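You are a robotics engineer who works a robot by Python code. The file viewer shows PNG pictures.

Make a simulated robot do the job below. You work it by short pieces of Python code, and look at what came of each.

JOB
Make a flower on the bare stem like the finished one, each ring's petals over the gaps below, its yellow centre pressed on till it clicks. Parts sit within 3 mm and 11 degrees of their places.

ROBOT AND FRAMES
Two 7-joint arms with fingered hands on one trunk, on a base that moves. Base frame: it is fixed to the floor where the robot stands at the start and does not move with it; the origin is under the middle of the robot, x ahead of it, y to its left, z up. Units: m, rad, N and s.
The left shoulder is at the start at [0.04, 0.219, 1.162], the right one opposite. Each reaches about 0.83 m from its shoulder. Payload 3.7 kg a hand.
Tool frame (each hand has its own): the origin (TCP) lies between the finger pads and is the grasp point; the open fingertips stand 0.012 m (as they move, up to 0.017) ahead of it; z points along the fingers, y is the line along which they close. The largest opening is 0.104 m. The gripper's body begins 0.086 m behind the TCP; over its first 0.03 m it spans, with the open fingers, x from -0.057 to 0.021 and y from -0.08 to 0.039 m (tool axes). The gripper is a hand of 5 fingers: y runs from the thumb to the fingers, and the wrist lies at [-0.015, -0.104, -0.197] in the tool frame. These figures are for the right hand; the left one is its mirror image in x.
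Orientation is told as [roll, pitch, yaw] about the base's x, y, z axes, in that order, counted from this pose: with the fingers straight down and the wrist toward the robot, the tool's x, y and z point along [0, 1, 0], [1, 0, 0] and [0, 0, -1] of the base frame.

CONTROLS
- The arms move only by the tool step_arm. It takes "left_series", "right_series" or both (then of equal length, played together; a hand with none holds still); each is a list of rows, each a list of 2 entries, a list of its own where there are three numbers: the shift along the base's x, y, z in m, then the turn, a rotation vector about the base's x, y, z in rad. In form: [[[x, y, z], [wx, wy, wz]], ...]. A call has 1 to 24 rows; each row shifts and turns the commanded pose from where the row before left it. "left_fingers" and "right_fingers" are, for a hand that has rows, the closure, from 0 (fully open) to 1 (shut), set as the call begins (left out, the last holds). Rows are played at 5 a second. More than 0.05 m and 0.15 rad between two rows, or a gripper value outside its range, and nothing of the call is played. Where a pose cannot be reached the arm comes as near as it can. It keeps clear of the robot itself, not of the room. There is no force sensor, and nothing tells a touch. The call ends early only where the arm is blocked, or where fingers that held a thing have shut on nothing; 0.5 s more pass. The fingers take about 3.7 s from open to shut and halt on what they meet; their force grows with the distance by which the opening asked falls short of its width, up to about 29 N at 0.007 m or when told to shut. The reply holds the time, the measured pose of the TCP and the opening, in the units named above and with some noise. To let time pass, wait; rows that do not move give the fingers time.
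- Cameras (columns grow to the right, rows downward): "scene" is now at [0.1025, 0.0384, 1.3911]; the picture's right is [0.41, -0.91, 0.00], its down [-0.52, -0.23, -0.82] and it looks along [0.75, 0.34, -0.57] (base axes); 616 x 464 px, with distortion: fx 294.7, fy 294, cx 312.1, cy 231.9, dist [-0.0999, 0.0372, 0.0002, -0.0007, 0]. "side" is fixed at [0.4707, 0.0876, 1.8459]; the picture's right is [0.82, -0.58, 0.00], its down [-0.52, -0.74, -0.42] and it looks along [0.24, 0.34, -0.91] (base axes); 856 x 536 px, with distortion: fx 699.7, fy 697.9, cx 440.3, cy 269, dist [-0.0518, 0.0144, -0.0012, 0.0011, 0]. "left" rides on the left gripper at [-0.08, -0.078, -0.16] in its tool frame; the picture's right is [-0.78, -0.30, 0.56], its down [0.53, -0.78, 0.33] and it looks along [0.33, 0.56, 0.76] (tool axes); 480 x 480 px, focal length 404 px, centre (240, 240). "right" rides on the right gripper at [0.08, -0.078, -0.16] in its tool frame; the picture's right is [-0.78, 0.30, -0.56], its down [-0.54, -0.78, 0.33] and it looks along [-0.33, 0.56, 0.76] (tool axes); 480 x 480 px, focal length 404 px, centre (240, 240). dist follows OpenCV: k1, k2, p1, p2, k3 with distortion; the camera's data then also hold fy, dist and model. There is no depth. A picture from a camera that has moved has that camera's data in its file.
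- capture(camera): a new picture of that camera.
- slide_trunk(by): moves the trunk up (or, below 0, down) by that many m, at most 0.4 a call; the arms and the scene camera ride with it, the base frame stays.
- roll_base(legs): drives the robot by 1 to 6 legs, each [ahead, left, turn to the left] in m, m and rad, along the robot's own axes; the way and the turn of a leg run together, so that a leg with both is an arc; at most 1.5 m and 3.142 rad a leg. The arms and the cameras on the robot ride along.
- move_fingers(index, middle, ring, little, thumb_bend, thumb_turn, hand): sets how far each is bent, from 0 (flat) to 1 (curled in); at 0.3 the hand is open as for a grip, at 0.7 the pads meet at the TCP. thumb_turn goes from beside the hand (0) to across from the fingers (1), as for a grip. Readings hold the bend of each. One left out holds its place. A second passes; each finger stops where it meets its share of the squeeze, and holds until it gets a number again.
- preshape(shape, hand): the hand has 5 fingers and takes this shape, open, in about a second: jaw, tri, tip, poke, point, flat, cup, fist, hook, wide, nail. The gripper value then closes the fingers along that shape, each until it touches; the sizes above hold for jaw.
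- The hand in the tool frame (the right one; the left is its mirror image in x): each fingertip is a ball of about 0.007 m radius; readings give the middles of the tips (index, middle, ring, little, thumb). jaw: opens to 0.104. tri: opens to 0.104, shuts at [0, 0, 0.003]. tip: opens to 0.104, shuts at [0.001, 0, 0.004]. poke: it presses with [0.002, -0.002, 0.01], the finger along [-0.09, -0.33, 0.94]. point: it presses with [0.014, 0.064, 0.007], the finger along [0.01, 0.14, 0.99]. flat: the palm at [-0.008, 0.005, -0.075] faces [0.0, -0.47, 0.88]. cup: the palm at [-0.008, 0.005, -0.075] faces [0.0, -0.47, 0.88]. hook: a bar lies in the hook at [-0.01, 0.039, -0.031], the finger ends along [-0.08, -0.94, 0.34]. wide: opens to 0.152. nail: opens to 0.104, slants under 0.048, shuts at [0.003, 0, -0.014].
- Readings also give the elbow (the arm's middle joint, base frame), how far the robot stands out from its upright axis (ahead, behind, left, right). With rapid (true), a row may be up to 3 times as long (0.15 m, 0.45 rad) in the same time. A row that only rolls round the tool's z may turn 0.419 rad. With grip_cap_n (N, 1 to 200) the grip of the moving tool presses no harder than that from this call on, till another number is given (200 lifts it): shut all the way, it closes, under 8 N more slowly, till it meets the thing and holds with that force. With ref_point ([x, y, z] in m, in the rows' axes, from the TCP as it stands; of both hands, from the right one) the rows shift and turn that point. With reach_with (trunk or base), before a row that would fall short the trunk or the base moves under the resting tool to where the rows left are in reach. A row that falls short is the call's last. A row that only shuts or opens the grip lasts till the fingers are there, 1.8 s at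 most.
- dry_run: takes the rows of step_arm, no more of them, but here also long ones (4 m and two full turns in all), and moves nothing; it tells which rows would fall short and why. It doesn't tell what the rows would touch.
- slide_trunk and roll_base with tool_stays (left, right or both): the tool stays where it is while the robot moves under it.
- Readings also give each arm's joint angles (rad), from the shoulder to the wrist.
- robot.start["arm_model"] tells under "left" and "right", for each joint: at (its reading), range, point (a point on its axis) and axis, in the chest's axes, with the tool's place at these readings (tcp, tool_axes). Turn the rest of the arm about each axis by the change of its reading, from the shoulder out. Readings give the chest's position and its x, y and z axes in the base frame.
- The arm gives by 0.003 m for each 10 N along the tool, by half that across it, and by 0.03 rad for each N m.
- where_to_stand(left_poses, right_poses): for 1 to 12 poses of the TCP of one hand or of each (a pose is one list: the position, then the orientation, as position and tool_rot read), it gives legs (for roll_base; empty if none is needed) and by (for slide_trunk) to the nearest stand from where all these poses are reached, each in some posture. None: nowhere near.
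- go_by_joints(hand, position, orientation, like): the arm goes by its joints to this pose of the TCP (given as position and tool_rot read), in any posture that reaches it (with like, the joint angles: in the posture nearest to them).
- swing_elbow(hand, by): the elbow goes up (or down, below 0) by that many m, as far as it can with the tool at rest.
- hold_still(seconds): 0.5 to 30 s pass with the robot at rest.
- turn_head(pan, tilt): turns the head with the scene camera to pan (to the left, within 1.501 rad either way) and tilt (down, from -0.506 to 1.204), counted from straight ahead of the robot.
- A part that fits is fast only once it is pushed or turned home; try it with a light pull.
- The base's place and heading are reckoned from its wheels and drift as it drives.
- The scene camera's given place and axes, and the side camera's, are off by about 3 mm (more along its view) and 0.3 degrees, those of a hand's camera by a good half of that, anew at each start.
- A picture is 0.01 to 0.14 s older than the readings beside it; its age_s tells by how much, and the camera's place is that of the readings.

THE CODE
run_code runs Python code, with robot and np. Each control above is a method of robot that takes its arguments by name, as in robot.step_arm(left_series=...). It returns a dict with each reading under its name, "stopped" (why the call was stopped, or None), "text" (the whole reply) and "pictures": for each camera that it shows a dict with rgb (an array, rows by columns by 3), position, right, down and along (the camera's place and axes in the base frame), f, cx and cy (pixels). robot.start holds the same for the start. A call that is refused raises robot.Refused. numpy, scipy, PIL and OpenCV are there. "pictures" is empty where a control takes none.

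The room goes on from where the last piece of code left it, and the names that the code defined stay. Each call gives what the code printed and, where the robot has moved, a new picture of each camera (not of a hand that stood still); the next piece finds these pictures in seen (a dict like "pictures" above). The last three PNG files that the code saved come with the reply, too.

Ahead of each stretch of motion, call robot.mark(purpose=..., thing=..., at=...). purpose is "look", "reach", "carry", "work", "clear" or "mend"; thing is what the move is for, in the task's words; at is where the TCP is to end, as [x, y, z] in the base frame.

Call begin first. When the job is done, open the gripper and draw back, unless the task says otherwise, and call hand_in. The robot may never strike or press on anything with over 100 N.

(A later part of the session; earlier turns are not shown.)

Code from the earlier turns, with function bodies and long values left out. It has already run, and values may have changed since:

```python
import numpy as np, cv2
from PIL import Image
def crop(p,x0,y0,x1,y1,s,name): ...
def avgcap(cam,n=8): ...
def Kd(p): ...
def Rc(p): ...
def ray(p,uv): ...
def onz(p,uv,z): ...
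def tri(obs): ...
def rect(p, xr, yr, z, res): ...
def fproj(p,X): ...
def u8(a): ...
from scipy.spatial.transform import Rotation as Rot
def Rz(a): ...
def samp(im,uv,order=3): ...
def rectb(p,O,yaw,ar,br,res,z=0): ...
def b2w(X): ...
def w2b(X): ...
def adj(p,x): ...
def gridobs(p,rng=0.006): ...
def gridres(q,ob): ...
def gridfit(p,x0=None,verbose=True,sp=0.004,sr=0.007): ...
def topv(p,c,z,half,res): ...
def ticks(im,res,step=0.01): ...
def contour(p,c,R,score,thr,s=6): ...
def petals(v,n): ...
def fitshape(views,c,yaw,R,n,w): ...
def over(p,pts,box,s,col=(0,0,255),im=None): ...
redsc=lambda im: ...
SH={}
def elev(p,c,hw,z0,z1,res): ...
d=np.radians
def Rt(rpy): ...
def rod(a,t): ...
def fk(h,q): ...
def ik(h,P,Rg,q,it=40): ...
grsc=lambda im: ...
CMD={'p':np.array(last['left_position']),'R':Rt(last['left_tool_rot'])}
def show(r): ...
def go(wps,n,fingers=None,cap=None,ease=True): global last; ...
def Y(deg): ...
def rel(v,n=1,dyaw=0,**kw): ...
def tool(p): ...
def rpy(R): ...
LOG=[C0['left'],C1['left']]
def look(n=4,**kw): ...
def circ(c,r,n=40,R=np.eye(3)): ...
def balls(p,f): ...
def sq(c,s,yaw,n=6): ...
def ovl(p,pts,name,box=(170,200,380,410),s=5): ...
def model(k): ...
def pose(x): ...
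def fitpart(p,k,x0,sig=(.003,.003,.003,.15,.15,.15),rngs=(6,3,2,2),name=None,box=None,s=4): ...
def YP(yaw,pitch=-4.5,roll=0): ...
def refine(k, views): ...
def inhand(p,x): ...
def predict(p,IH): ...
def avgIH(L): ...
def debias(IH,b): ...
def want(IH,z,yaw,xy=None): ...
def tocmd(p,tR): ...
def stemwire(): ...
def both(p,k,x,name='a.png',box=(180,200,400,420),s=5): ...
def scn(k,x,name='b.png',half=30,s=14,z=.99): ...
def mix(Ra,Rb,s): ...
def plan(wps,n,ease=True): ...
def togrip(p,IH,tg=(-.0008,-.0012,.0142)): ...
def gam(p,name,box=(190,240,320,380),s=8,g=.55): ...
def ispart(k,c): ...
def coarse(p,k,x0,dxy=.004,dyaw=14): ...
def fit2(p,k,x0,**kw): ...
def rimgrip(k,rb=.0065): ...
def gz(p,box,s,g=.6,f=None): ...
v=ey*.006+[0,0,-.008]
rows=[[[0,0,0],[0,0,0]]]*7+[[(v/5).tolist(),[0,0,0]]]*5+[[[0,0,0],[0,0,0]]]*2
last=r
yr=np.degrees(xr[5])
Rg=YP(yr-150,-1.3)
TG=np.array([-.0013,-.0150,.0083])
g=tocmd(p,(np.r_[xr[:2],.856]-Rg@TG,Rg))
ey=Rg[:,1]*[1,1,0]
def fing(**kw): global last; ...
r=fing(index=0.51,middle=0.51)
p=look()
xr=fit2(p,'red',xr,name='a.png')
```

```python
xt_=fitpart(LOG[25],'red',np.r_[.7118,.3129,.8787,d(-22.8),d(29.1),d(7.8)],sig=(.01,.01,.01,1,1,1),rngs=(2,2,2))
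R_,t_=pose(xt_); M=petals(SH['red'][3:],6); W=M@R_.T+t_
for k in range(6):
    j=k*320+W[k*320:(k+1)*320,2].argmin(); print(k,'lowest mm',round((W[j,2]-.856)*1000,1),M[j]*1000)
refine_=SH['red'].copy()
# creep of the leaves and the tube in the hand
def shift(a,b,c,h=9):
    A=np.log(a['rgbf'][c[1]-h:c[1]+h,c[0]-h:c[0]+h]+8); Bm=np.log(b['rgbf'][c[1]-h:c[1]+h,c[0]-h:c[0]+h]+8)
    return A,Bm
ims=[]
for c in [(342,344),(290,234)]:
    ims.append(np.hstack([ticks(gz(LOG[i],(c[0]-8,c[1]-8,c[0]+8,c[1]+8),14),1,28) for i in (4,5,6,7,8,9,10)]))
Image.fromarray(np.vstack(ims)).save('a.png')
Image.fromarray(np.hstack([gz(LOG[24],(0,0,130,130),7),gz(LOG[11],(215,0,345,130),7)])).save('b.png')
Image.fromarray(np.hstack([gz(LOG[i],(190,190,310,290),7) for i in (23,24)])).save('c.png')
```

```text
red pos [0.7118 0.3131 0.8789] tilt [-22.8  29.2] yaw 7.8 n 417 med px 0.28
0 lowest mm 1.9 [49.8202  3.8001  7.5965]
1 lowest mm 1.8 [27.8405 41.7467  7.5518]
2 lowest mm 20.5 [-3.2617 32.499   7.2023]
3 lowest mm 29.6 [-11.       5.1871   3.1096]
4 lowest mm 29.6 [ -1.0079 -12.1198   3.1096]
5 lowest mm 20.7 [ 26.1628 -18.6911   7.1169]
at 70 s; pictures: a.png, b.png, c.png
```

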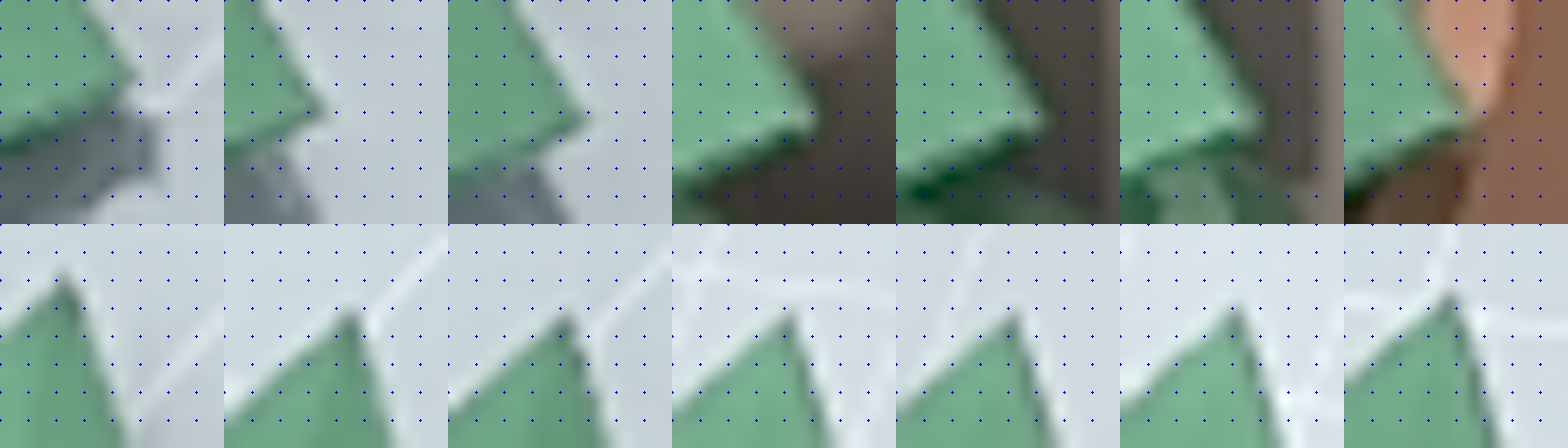

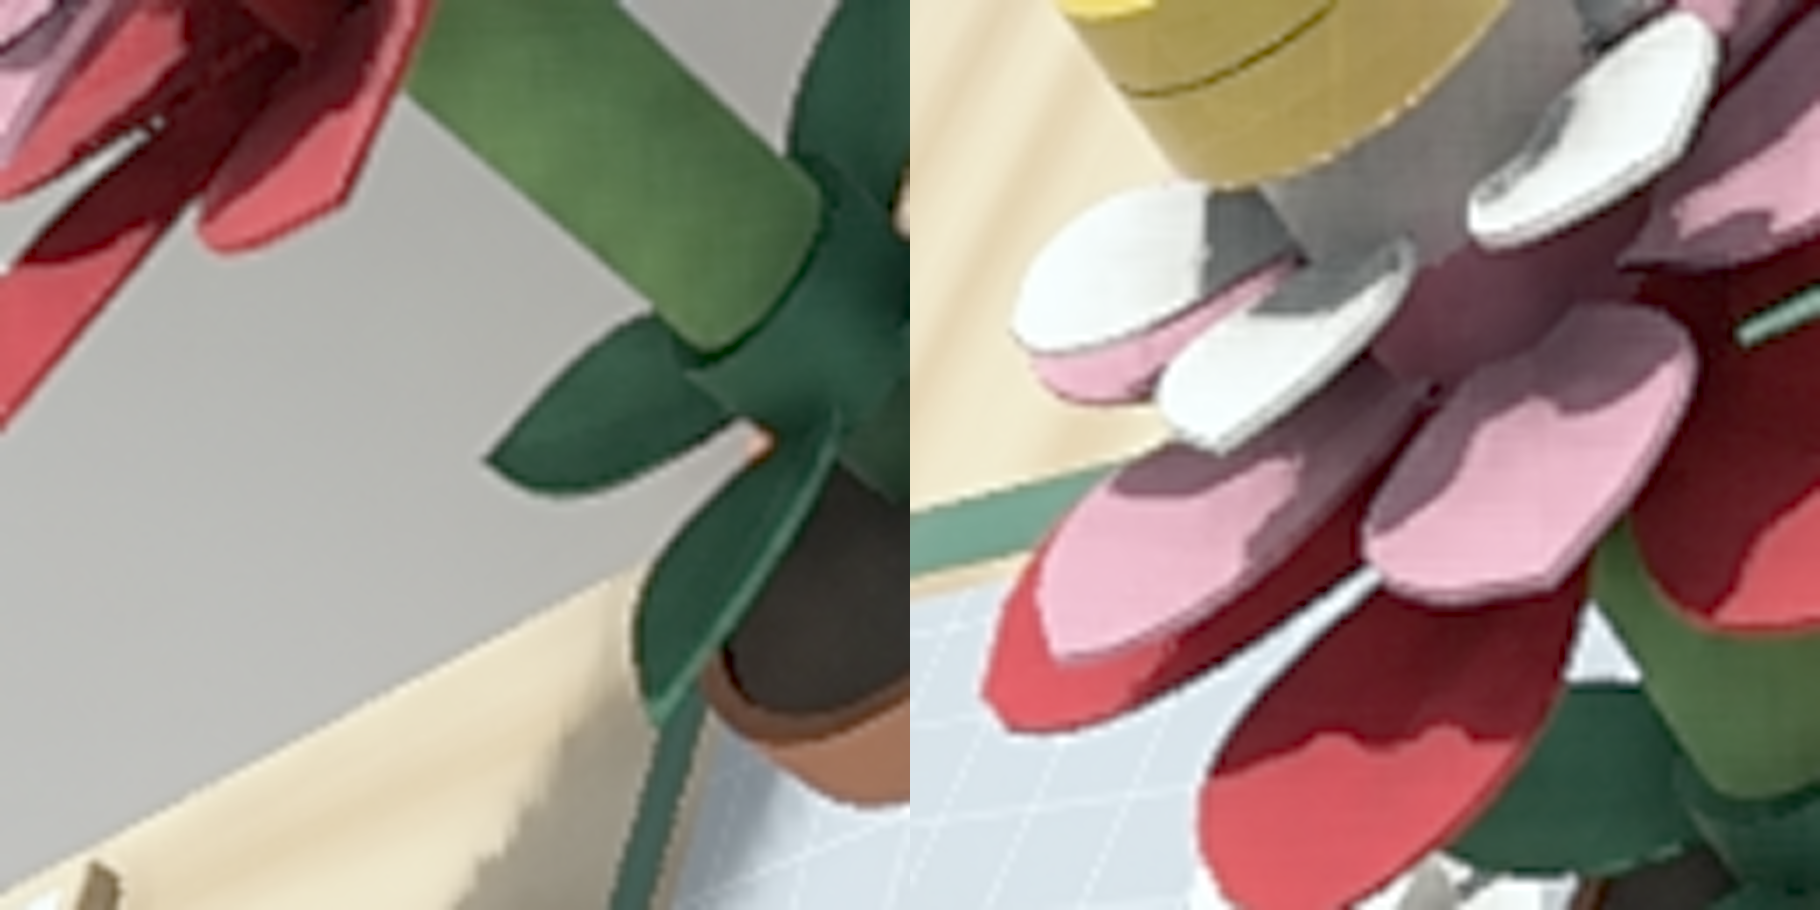

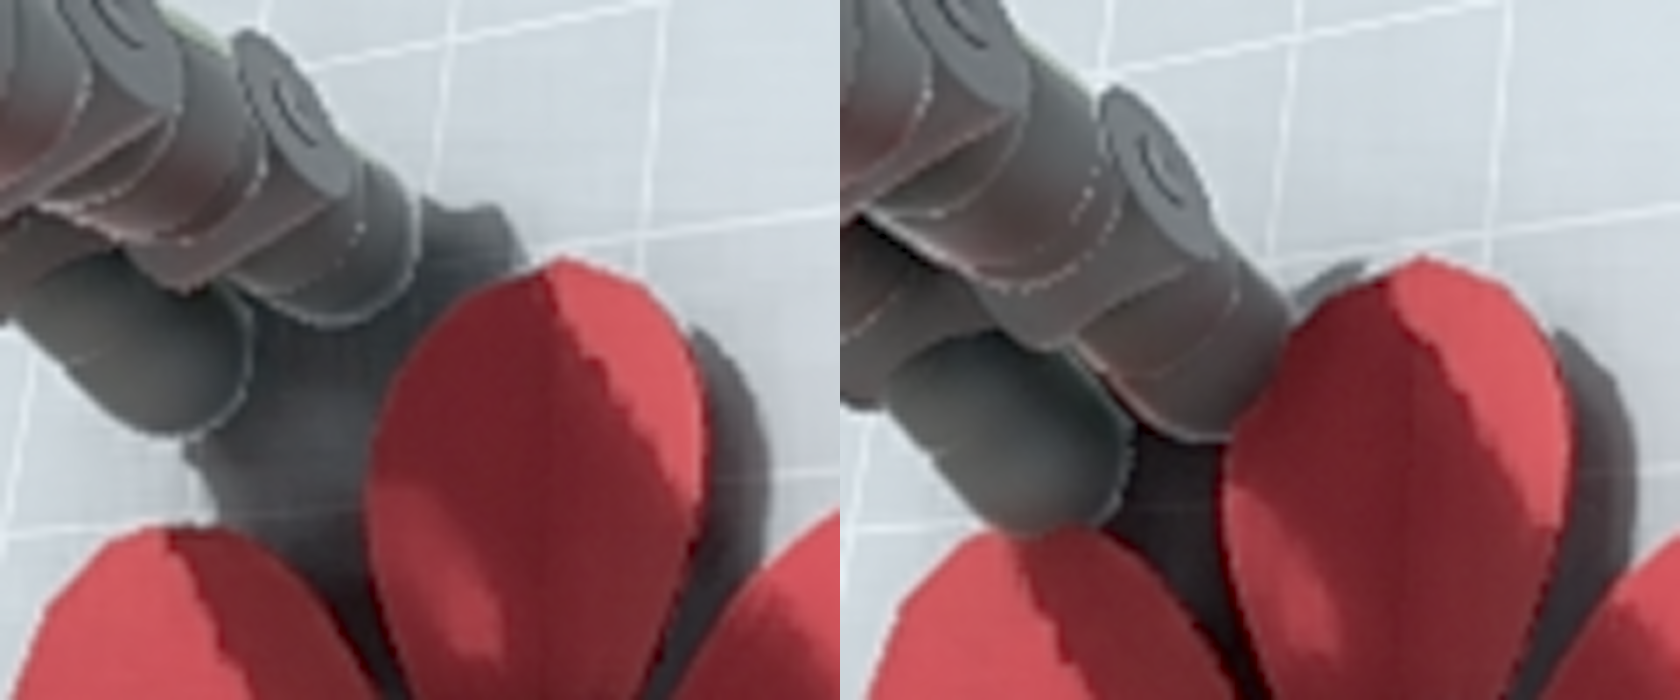

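```python
Rg=YP(yr-150,0); TG=np.array([-.0015,-.0130,.028])
g=(CMD['p']+[0,0,.0195]-ey*.0022-Rg[:,0]*.0003,Rot.from_rotvec(Rg[:,0]*d(1.4)).as_matrix()@CMD['R']); print(rpy(g[1]))
r=go([g],4)
r=fing(index=0.715,middle=0.715)
p=look(); xr=fitpart(p,'red',xr,name='a.png'); IH=inhand(p,xr)
ovl(p,[],'b.png',box=(150,200,400,480),s=4)
```

```text
[  -0.26    0.44 -129.08]
t 71.0 stop None pos [0.7129, 0.2956, 0.8854] err mm [ 2.1 -1.8  1. ] rot [  -0.34   -0.06 -128.86] open 0.0969
   tips [[-8.0, 52.0, 5.7], [10.3, 56.9, 4.3], [0.5, -59.9, 0.7]] bend [0.34, 0.32, 0.95, 0.96, 0.34, 0.98] q [1.2, 0.57, -0.97, 0.85, 1.68, -1.94, -1.95] chest [0.1975, 0.0208, 1.1604]
t 72.2 stop None pos [0.7128, 0.2953, 0.8854] err mm [ 2.  -2.1  1. ] rot [  -0.34   -0.17 -128.86] open 0.0899
   tips [[-9.0, 44.8, 7.1], [13.2, 47.3, 6.3], [0.5, -59.9, 0.7]] bend [0.38, 0.38, 0.95, 0.96, 0.34, 0.97] q [1.2, 0.57, -0.97, 0.85, 1.68, -1.94, -1.95] chest [0.1975, 0.0208, 1.1604]
n 75 mad mm 0.017 dx mm [ 2.4962 -1.1185 -1.9145] deg [ 0.0296 -0.0983  0.1406] sd [0.28 0.11 0.24]
read tcp [0.7095 0.296  0.8861] [  -0.13   -0.2  -128.94] seen tcp [0.7125 0.295  0.8841] [  -0.07   -0.12 -128.8 ] diff [ 3. -1. -2.] cmd [0.7108 0.2974 0.8844]
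red pos [0.7189 0.306  0.856 ] tilt [-0.2  0.2] yaw 21.2 n 420 med px 0.23
part in tool mm [ -1.9 -12.7  28.1] axis [-0.002 -0.003 -1.   ] tips in part [[-53.3, -22.6, 20.9], [-44.4, -43.1, 21.6], [42.1, 21.4, 27.6]]
tips world [[0.6774 0.2657 0.8771]
 [0.6932 0.2498 0.8779]
 [0.7505 0.3413 0.8833]]
at 72 s; pictures: scene, left, side, a.png, b.png
```

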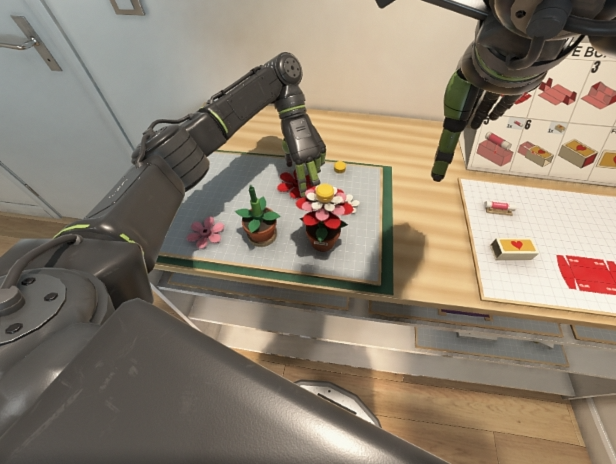

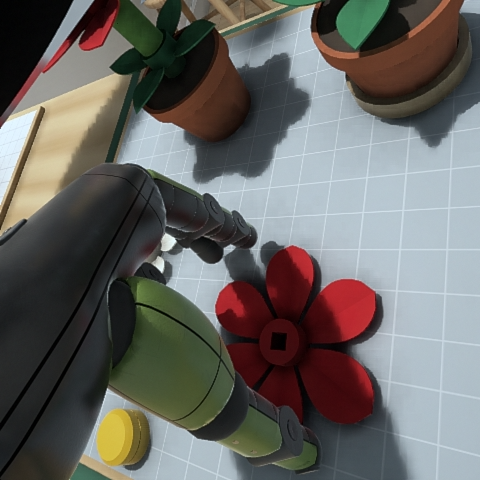

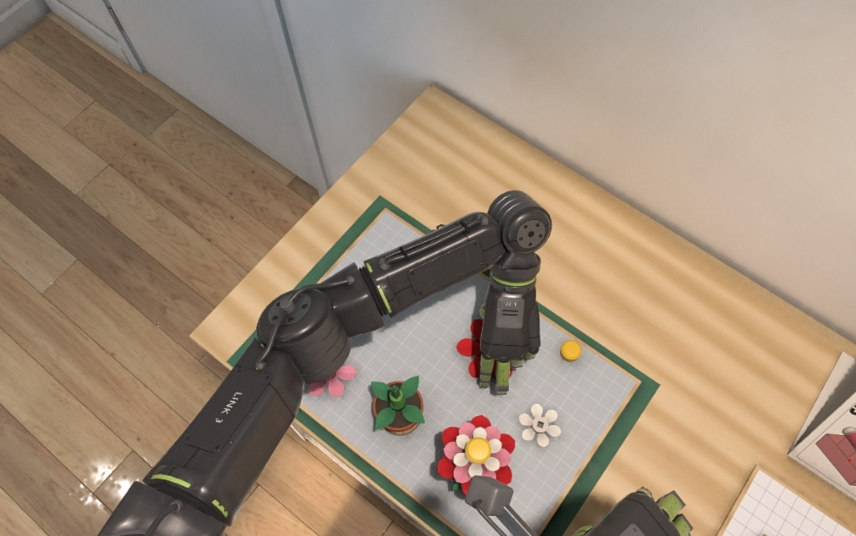

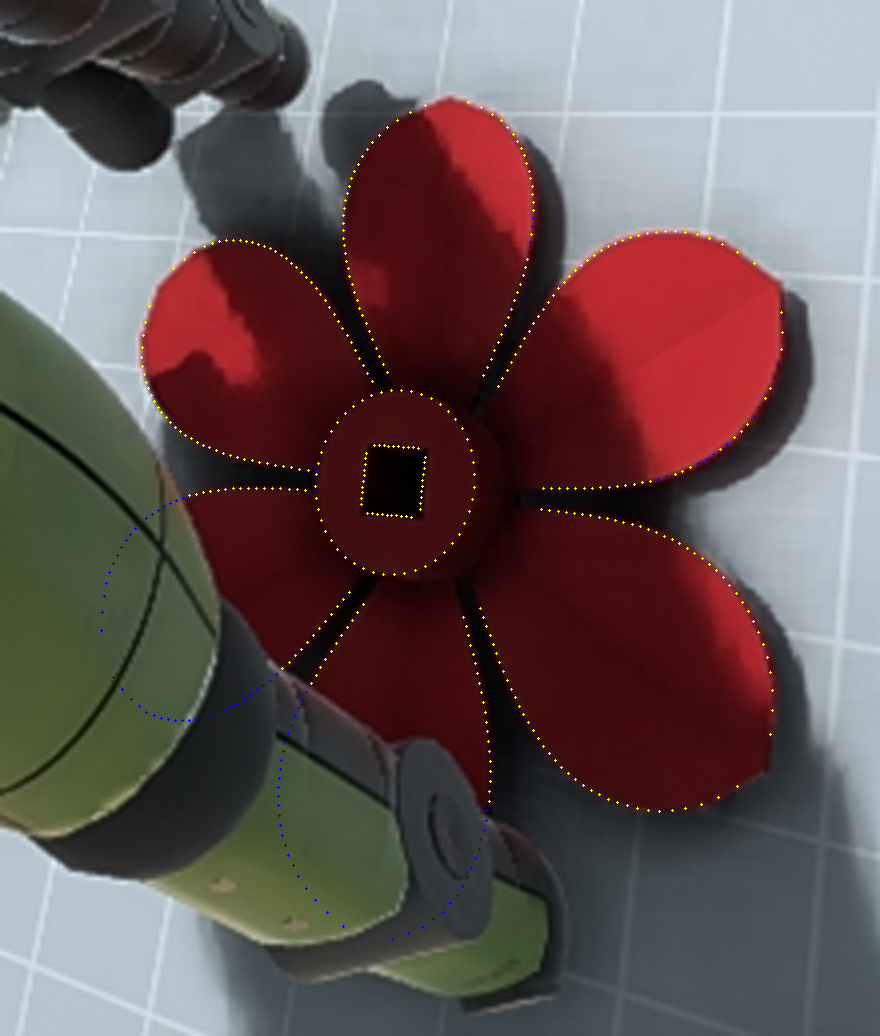

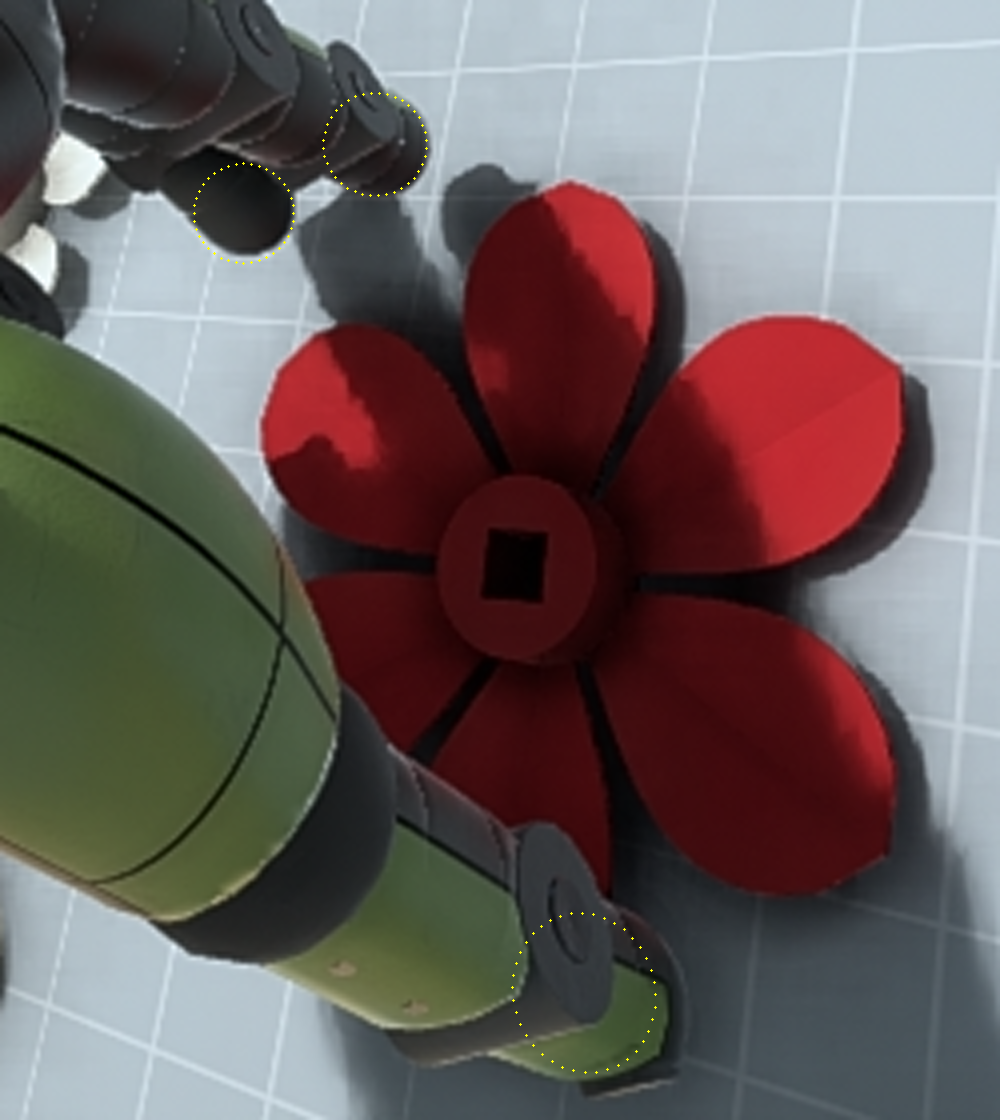

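```python
r=rel([0,0,0],1,cap=8)
r=fing(index=0.715,middle=0.715)
p=look(); xr=fitpart(p,'red',xr); IH=inhand(p,xr)
ovl(p,[],'b.png',box=(150,200,400,480),s=4)
```

```text
t 72.9 stop None pos [0.7128, 0.2954, 0.8854] err mm [ 2. -2.  1.] rot [  -0.34   -0.17 -128.86] open 0.0757
   tips [[-8.3, 30.1, 8.1], [13.1, 38.4, 6.7], [0.5, -59.9, 0.7]] bend [0.48, 0.44, 0.95, 0.96, 0.34, 0.97] q [1.2, 0.57, -0.97, 0.85, 1.68, -1.94, -1.95] chest [0.1975, 0.0208, 1.1604]
t 74.2 stop None pos [0.7128, 0.2954, 0.8854] err mm [ 2. -2.  1.] rot [  -0.34   -0.06 -128.86] open 0.0633
   tips [[-7.5, 17.3, 6.0], [11.8, 23.3, 6.0], [0.5, -59.9, 0.7]] bend [0.57, 0.56, 0.95, 0.96, 0.34, 0.97] q [1.2, 0.57, -0.97, 0.85, 1.68, -1.94, -1.95] chest [0.1975, 0.0208, 1.1604]
n 77 mad mm 0.017 dx mm [ 2.5282 -1.0732 -2.0372] deg [ 0.0294 -0.084   0.1412] sd [0.28 0.11 0.23]
read tcp [0.7095 0.296  0.8862] [  -0.13   -0.2  -128.94] seen tcp [0.7126 0.295  0.8841] [  -0.08   -0.12 -128.8 ] diff [ 3.  -1.  -2.1] cmd [0.7108 0.2974 0.8844]
red pos [0.7189 0.306  0.856 ] tilt [-0.3  0.1] yaw 21.2 n 390 med px 0.24
part in tool mm [ -1.9 -12.6  28.1] axis [-0.003 -0.003 -1.   ] tips in part [[-28.8, -10.2, 22.0], [-24.3, -29.9, 21.9], [42.1, 21.4, 27.5]]
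tips world [[0.6959 0.2862 0.8782]
 [0.7071 0.2695 0.8781]
 [0.7505 0.3414 0.8833]]
at 74 s; pictures: scene, left, side, b.png
```

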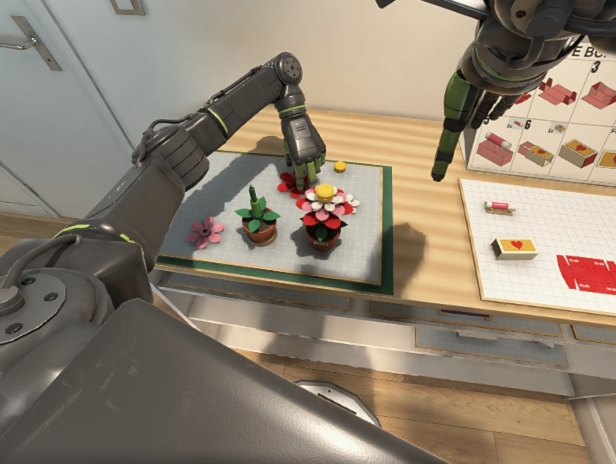

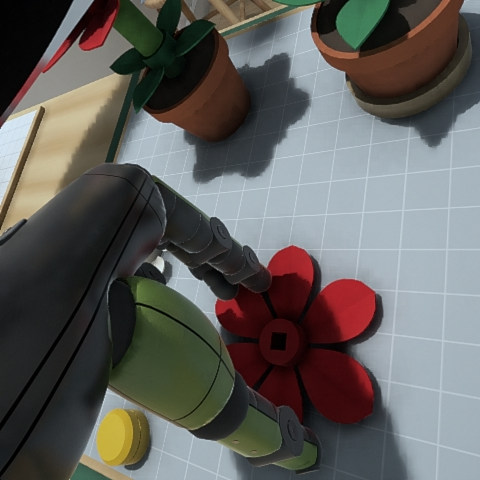

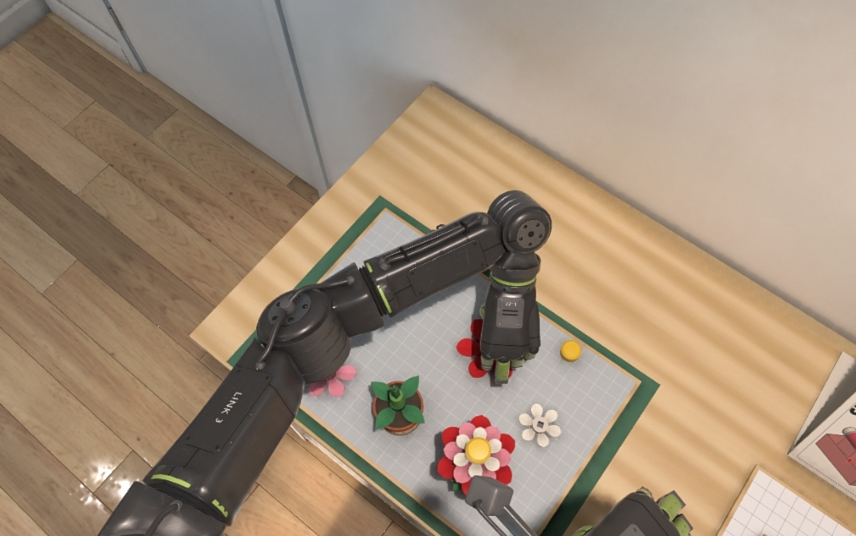

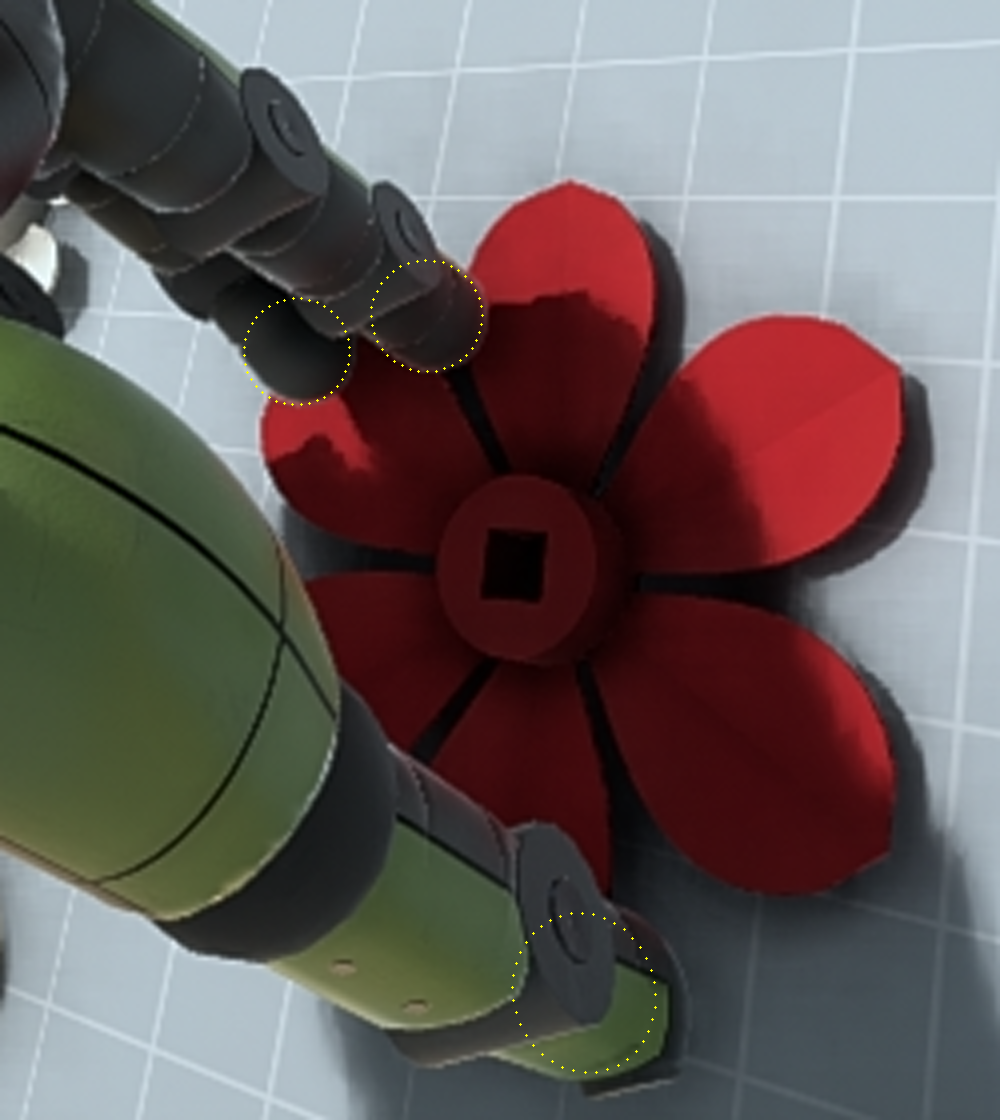

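```python
r=rel(np.array([0,0,-.005])-Rg[:,0]*.002,6)
p=look(); xr=fitpart(p,'red',xr); IH=inhand(p,xr)
ovl(p,[],'b.png',box=(150,200,400,480),s=4)
```

```text
t 75.9 stop None pos [0.709, 0.2979, 0.8811] err mm [-0.2 -0.8  1.7] rot [  -0.34   -0.17 -128.86] open 0.0596
   tips [[-6.2, 14.0, 6.7], [10.4, 4.3, 2.5], [0.5, -59.9, 0.7]] bend [0.59, 0.71, 0.95, 0.96, 0.34, 0.97] q [1.19, 0.58, -0.97, 0.86, 1.68, -1.93, -1.95] chest [0.1974, 0.0208, 1.1604]
n 82 mad mm 0.018 dx mm [ 0.7978  0.0124 -2.0771] deg [-0.0856 -0.155   0.1603] sd [0.23 0.1  0.2 ]
read tcp [0.7091 0.2966 0.8813] [  -0.27   -0.17 -128.97] seen tcp [0.7106 0.2964 0.8794] [  -0.09   -0.14 -128.81] diff [ 1.5 -0.2 -1.9] cmd [0.7092 0.2987 0.8794]
red pos [0.7189 0.3061 0.8559] tilt [-0.3  0.1] yaw 21.2 n 355 med px 0.29
part in tool mm [  0.4 -12.8  23.4] axis [-0.003 -0.003 -1.   ] tips in part [[-26.5, -7.7, 16.7], [-9.8, -17.3, 20.8], [40.9, 23.3, 22.9]]
tips world [[0.697  0.2894 0.8727]
 [0.716  0.2865 0.8769]
 [0.7486 0.3427 0.8785]]
at 76 s; pictures: scene, left, side, b.png
```

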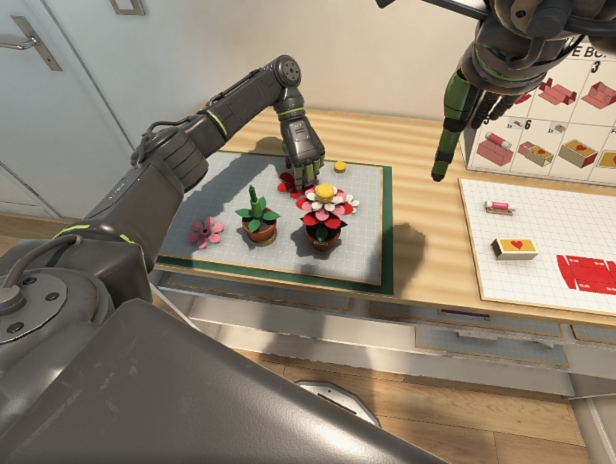

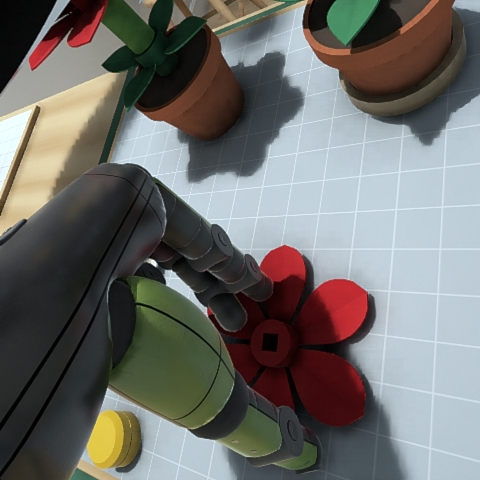

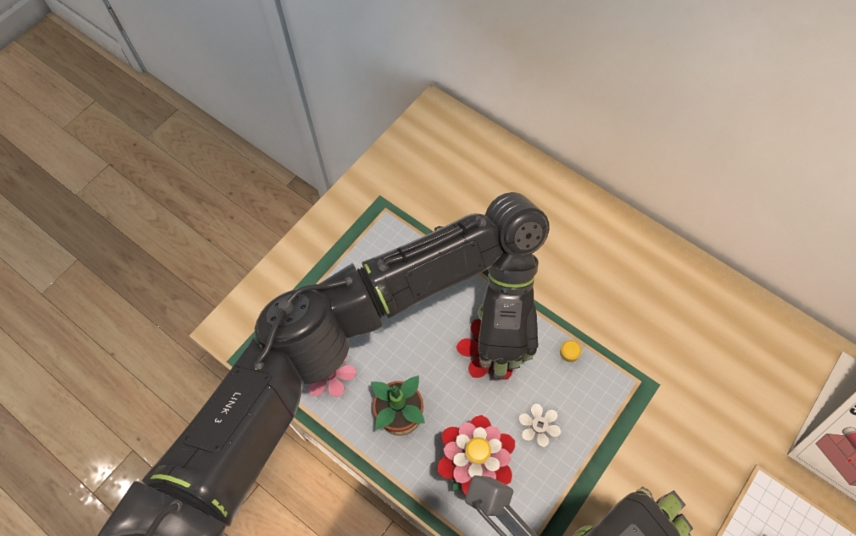

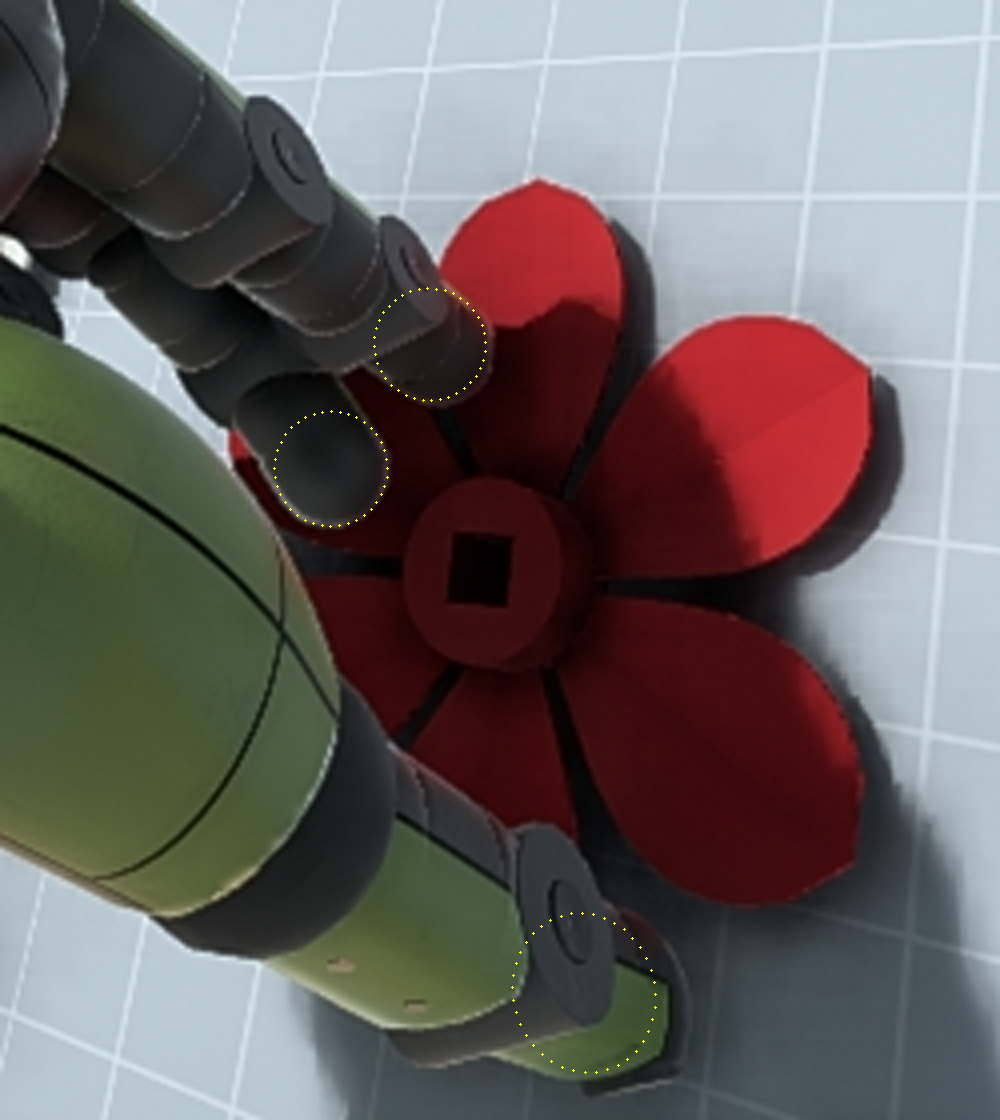

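```python
r=rel([0,0,0],1,cap=200)
r=fing(index=0.715)
p=look(); xr=fitpart(p,'red',xr); IH=inhand(p,xr)
ovl(p,[],'b.png',box=(150,200,400,480),s=4)
```

```text
t 76.5 stop None pos [0.709, 0.298, 0.8812] err mm [-0.2 -0.7  1.8] rot [  -0.34   -0.17 -128.86] open 0.0572
   tips [[-6.3, 12.0, 6.6], [10.4, 4.3, 2.5], [0.5, -59.9, 0.7]] bend [0.6, 0.71, 0.95, 0.96, 0.34, 0.97] q [1.19, 0.58, -0.97, 0.86, 1.68, -1.93, -1.95] chest [0.1975, 0.0208, 1.1604]
t 77.4 stop None pos [0.709, 0.298, 0.8812] err mm [-0.2 -0.7  1.8] rot [  -0.34   -0.17 -128.86] open 0.0609
   tips [[-7.2, 15.2, 6.9], [10.4, 4.3, 2.5], [0.5, -59.9, 0.7]] bend [0.58, 0.71, 0.95, 0.96, 0.34, 0.97] q [1.19, 0.58, -0.97, 0.86, 1.68, -1.93, -1.95] chest [0.1975, 0.0208, 1.1604]
n 80 mad mm 0.019 dx mm [ 0.7558 -0.0288 -2.0841] deg [-0.0814 -0.1595  0.162 ] sd [0.23 0.1  0.2 ]
read tcp [0.7092 0.2967 0.8814] [  -0.27   -0.17 -128.97] seen tcp [0.7107 0.2965 0.8795] [  -0.1    -0.13 -128.81] diff [ 1.5 -0.2 -1.9] cmd [0.7092 0.2987 0.8794]
red pos [0.7189 0.3061 0.8561] tilt [-0.3  0. ] yaw 21.2 n 356 med px 0.3
part in tool mm [  0.3 -12.7  23.3] axis [-0.004 -0.002 -1.   ] tips in part [[-28.0, -7.5, 16.4], [-9.7, -17.3, 20.8], [41.0, 23.3, 22.7]]
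tips world [[0.6956 0.2891 0.8726]
 [0.7161 0.2866 0.877 ]
 [0.7486 0.3428 0.8786]]
at 77 s; pictures: scene, side, b.png
```

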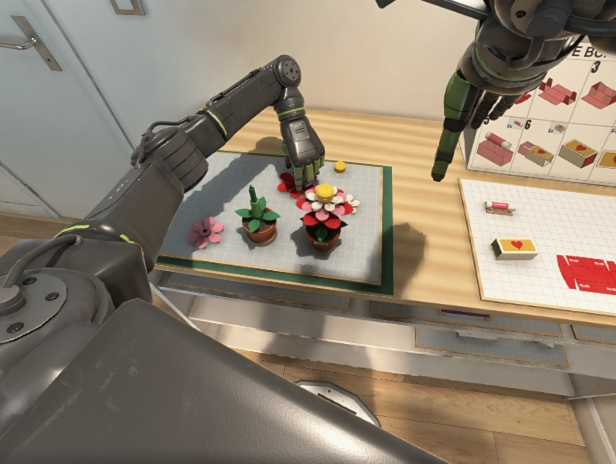

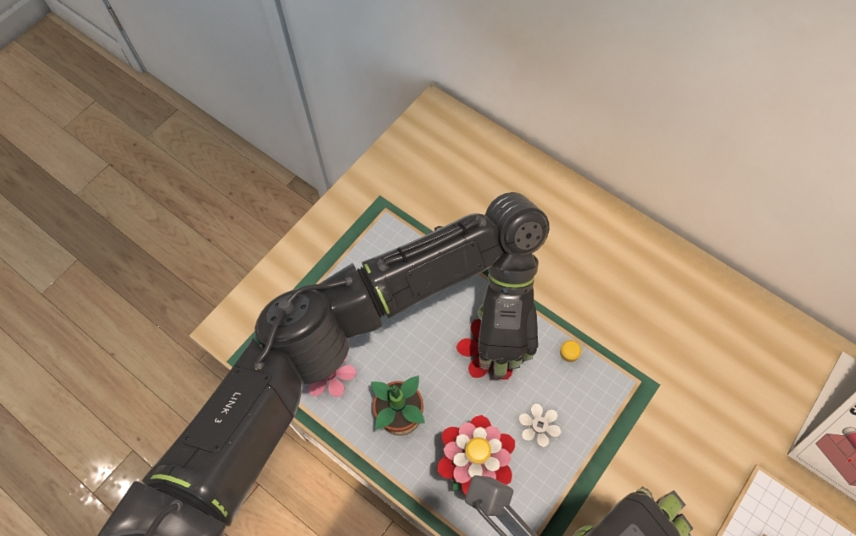

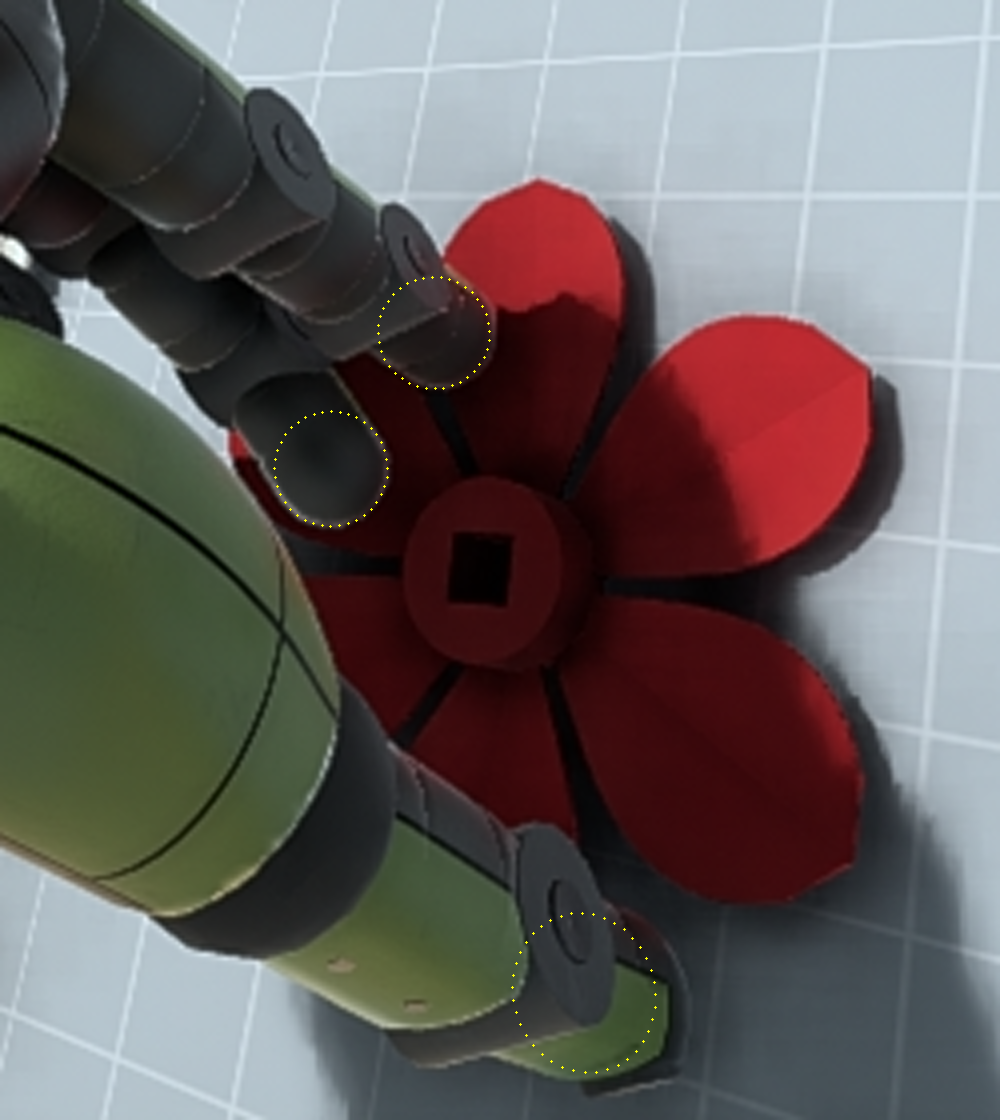

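```python
print(last['text'])
Image.fromarray(np.hstack([gz(LOG[i],(90,150,340,480),2,.6) for i in (1,26,len(LOG)-1)])).save('a.png')
q=avgcap('scene',4); q2=avgcap('side',4)
Image.fromarray(np.hstack([gz(q,(230,50,370,210),6),gz(q2,(420,250,560,410),6)])).save('b.png')
```

```text
time_s: 77.4
left_position: [0.709, 0.298, 0.8812]
left_tool_rot: [-0.006, -0.003, -2.249]
left_opening: 0.0609
left_shape: fingers
left_bend: [0.58, 0.71, 0.95, 0.96, 0.34, 0.97]
left_fingertips: [[-0.0072, 0.0152, 0.0069], [0.0104, 0.0043, 0.0025], [0.0257, -0.0066, -0.0555], [0.0363, -0.0082, -0.0623], [0.0005, -0.0599, 0.0007]]
left_joint angles: [1.192, 0.579, -0.969, 0.859, 1.676, -1.93, -1.951]
left_elbow: [0.4934, 0.4007, 1.0682]
right_position: [0.6196, 0.0305, 1.1409]
right_tool_rot: [-0.001, 0.001, -0.001]
right_opening: 0.104
right_shape: jaw
right_bend: [0.3, 0.3, 0.3, 0.3, 0.3, 0.97]
right_fingertips: [[0.0057, 0.058, 0.0027], [-0.0113, 0.0588, 0.0038], [-0.0286, 0.0585, -0.0002], [-0.0428, 0.0572, -0.0189], [-0.0003, -0.0585, 0.0019]]
right_joint angles: [1.93, 0.288, -1.339, 1.871, -1.796, 1.789, -1.616]
right_elbow: [0.5246, -0.2699, 1.2737]
trunk travel left (down, up): [-0.398, 0.074]
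robot x, y, heading: [0.1935, 0.019, -0.002]
stands out: [0.647, 0.344, 0.455, 0.35]
chest position: [0.1975, 0.0208, 1.1604]
chest axes: [[1.0, -0.0012, -0.0028], [0.0012, 1.0, -0.0011], [0.0028, 0.0011, 1.0]]
head pan, tilt: [0.45, 0.949]
at 77 s; pictures: a.png, b.png
```

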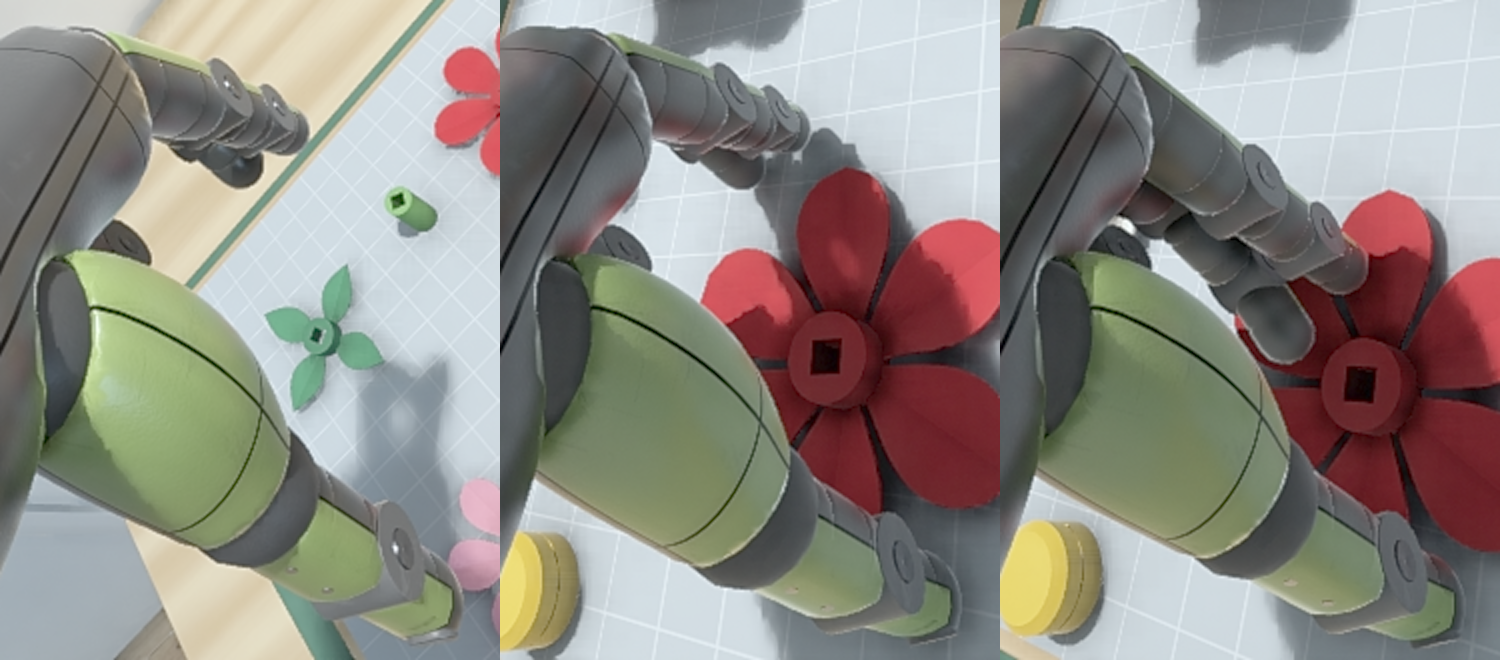

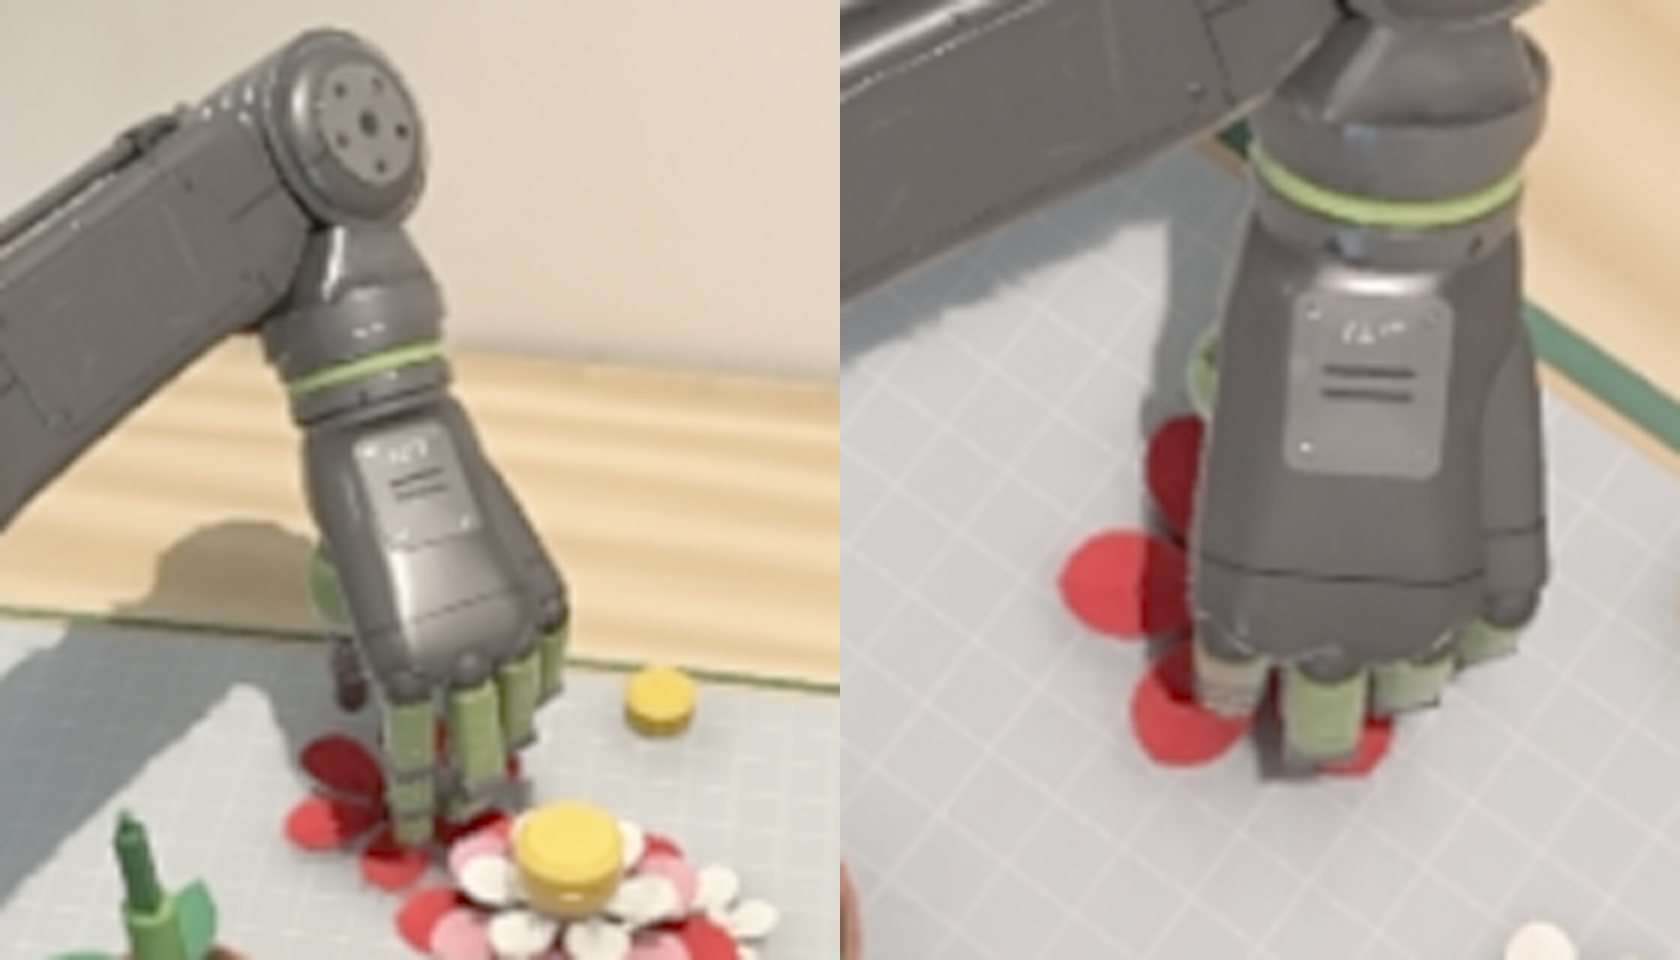

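```python
r=robot.hold_still(seconds=1.5); last=r; show(r)
```

```text
t 78.9 stop None pos [0.709, 0.298, 0.8812] err mm [-0.2 -0.7  1.8] rot [  -0.34   -0.17 -128.86] open 0.0573
   tips [[-6.4, 12.3, 6.7], [10.4, 4.3, 2.5], [0.5, -59.9, 0.7]] bend [0.6, 0.71, 0.95, 0.96, 0.34, 0.97] q [1.19, 0.58, -0.97, 0.86, 1.68, -1.93, -1.95] chest [0.1975, 0.0208, 1.1604]
at 79 s; pictures: scene, left, side
```

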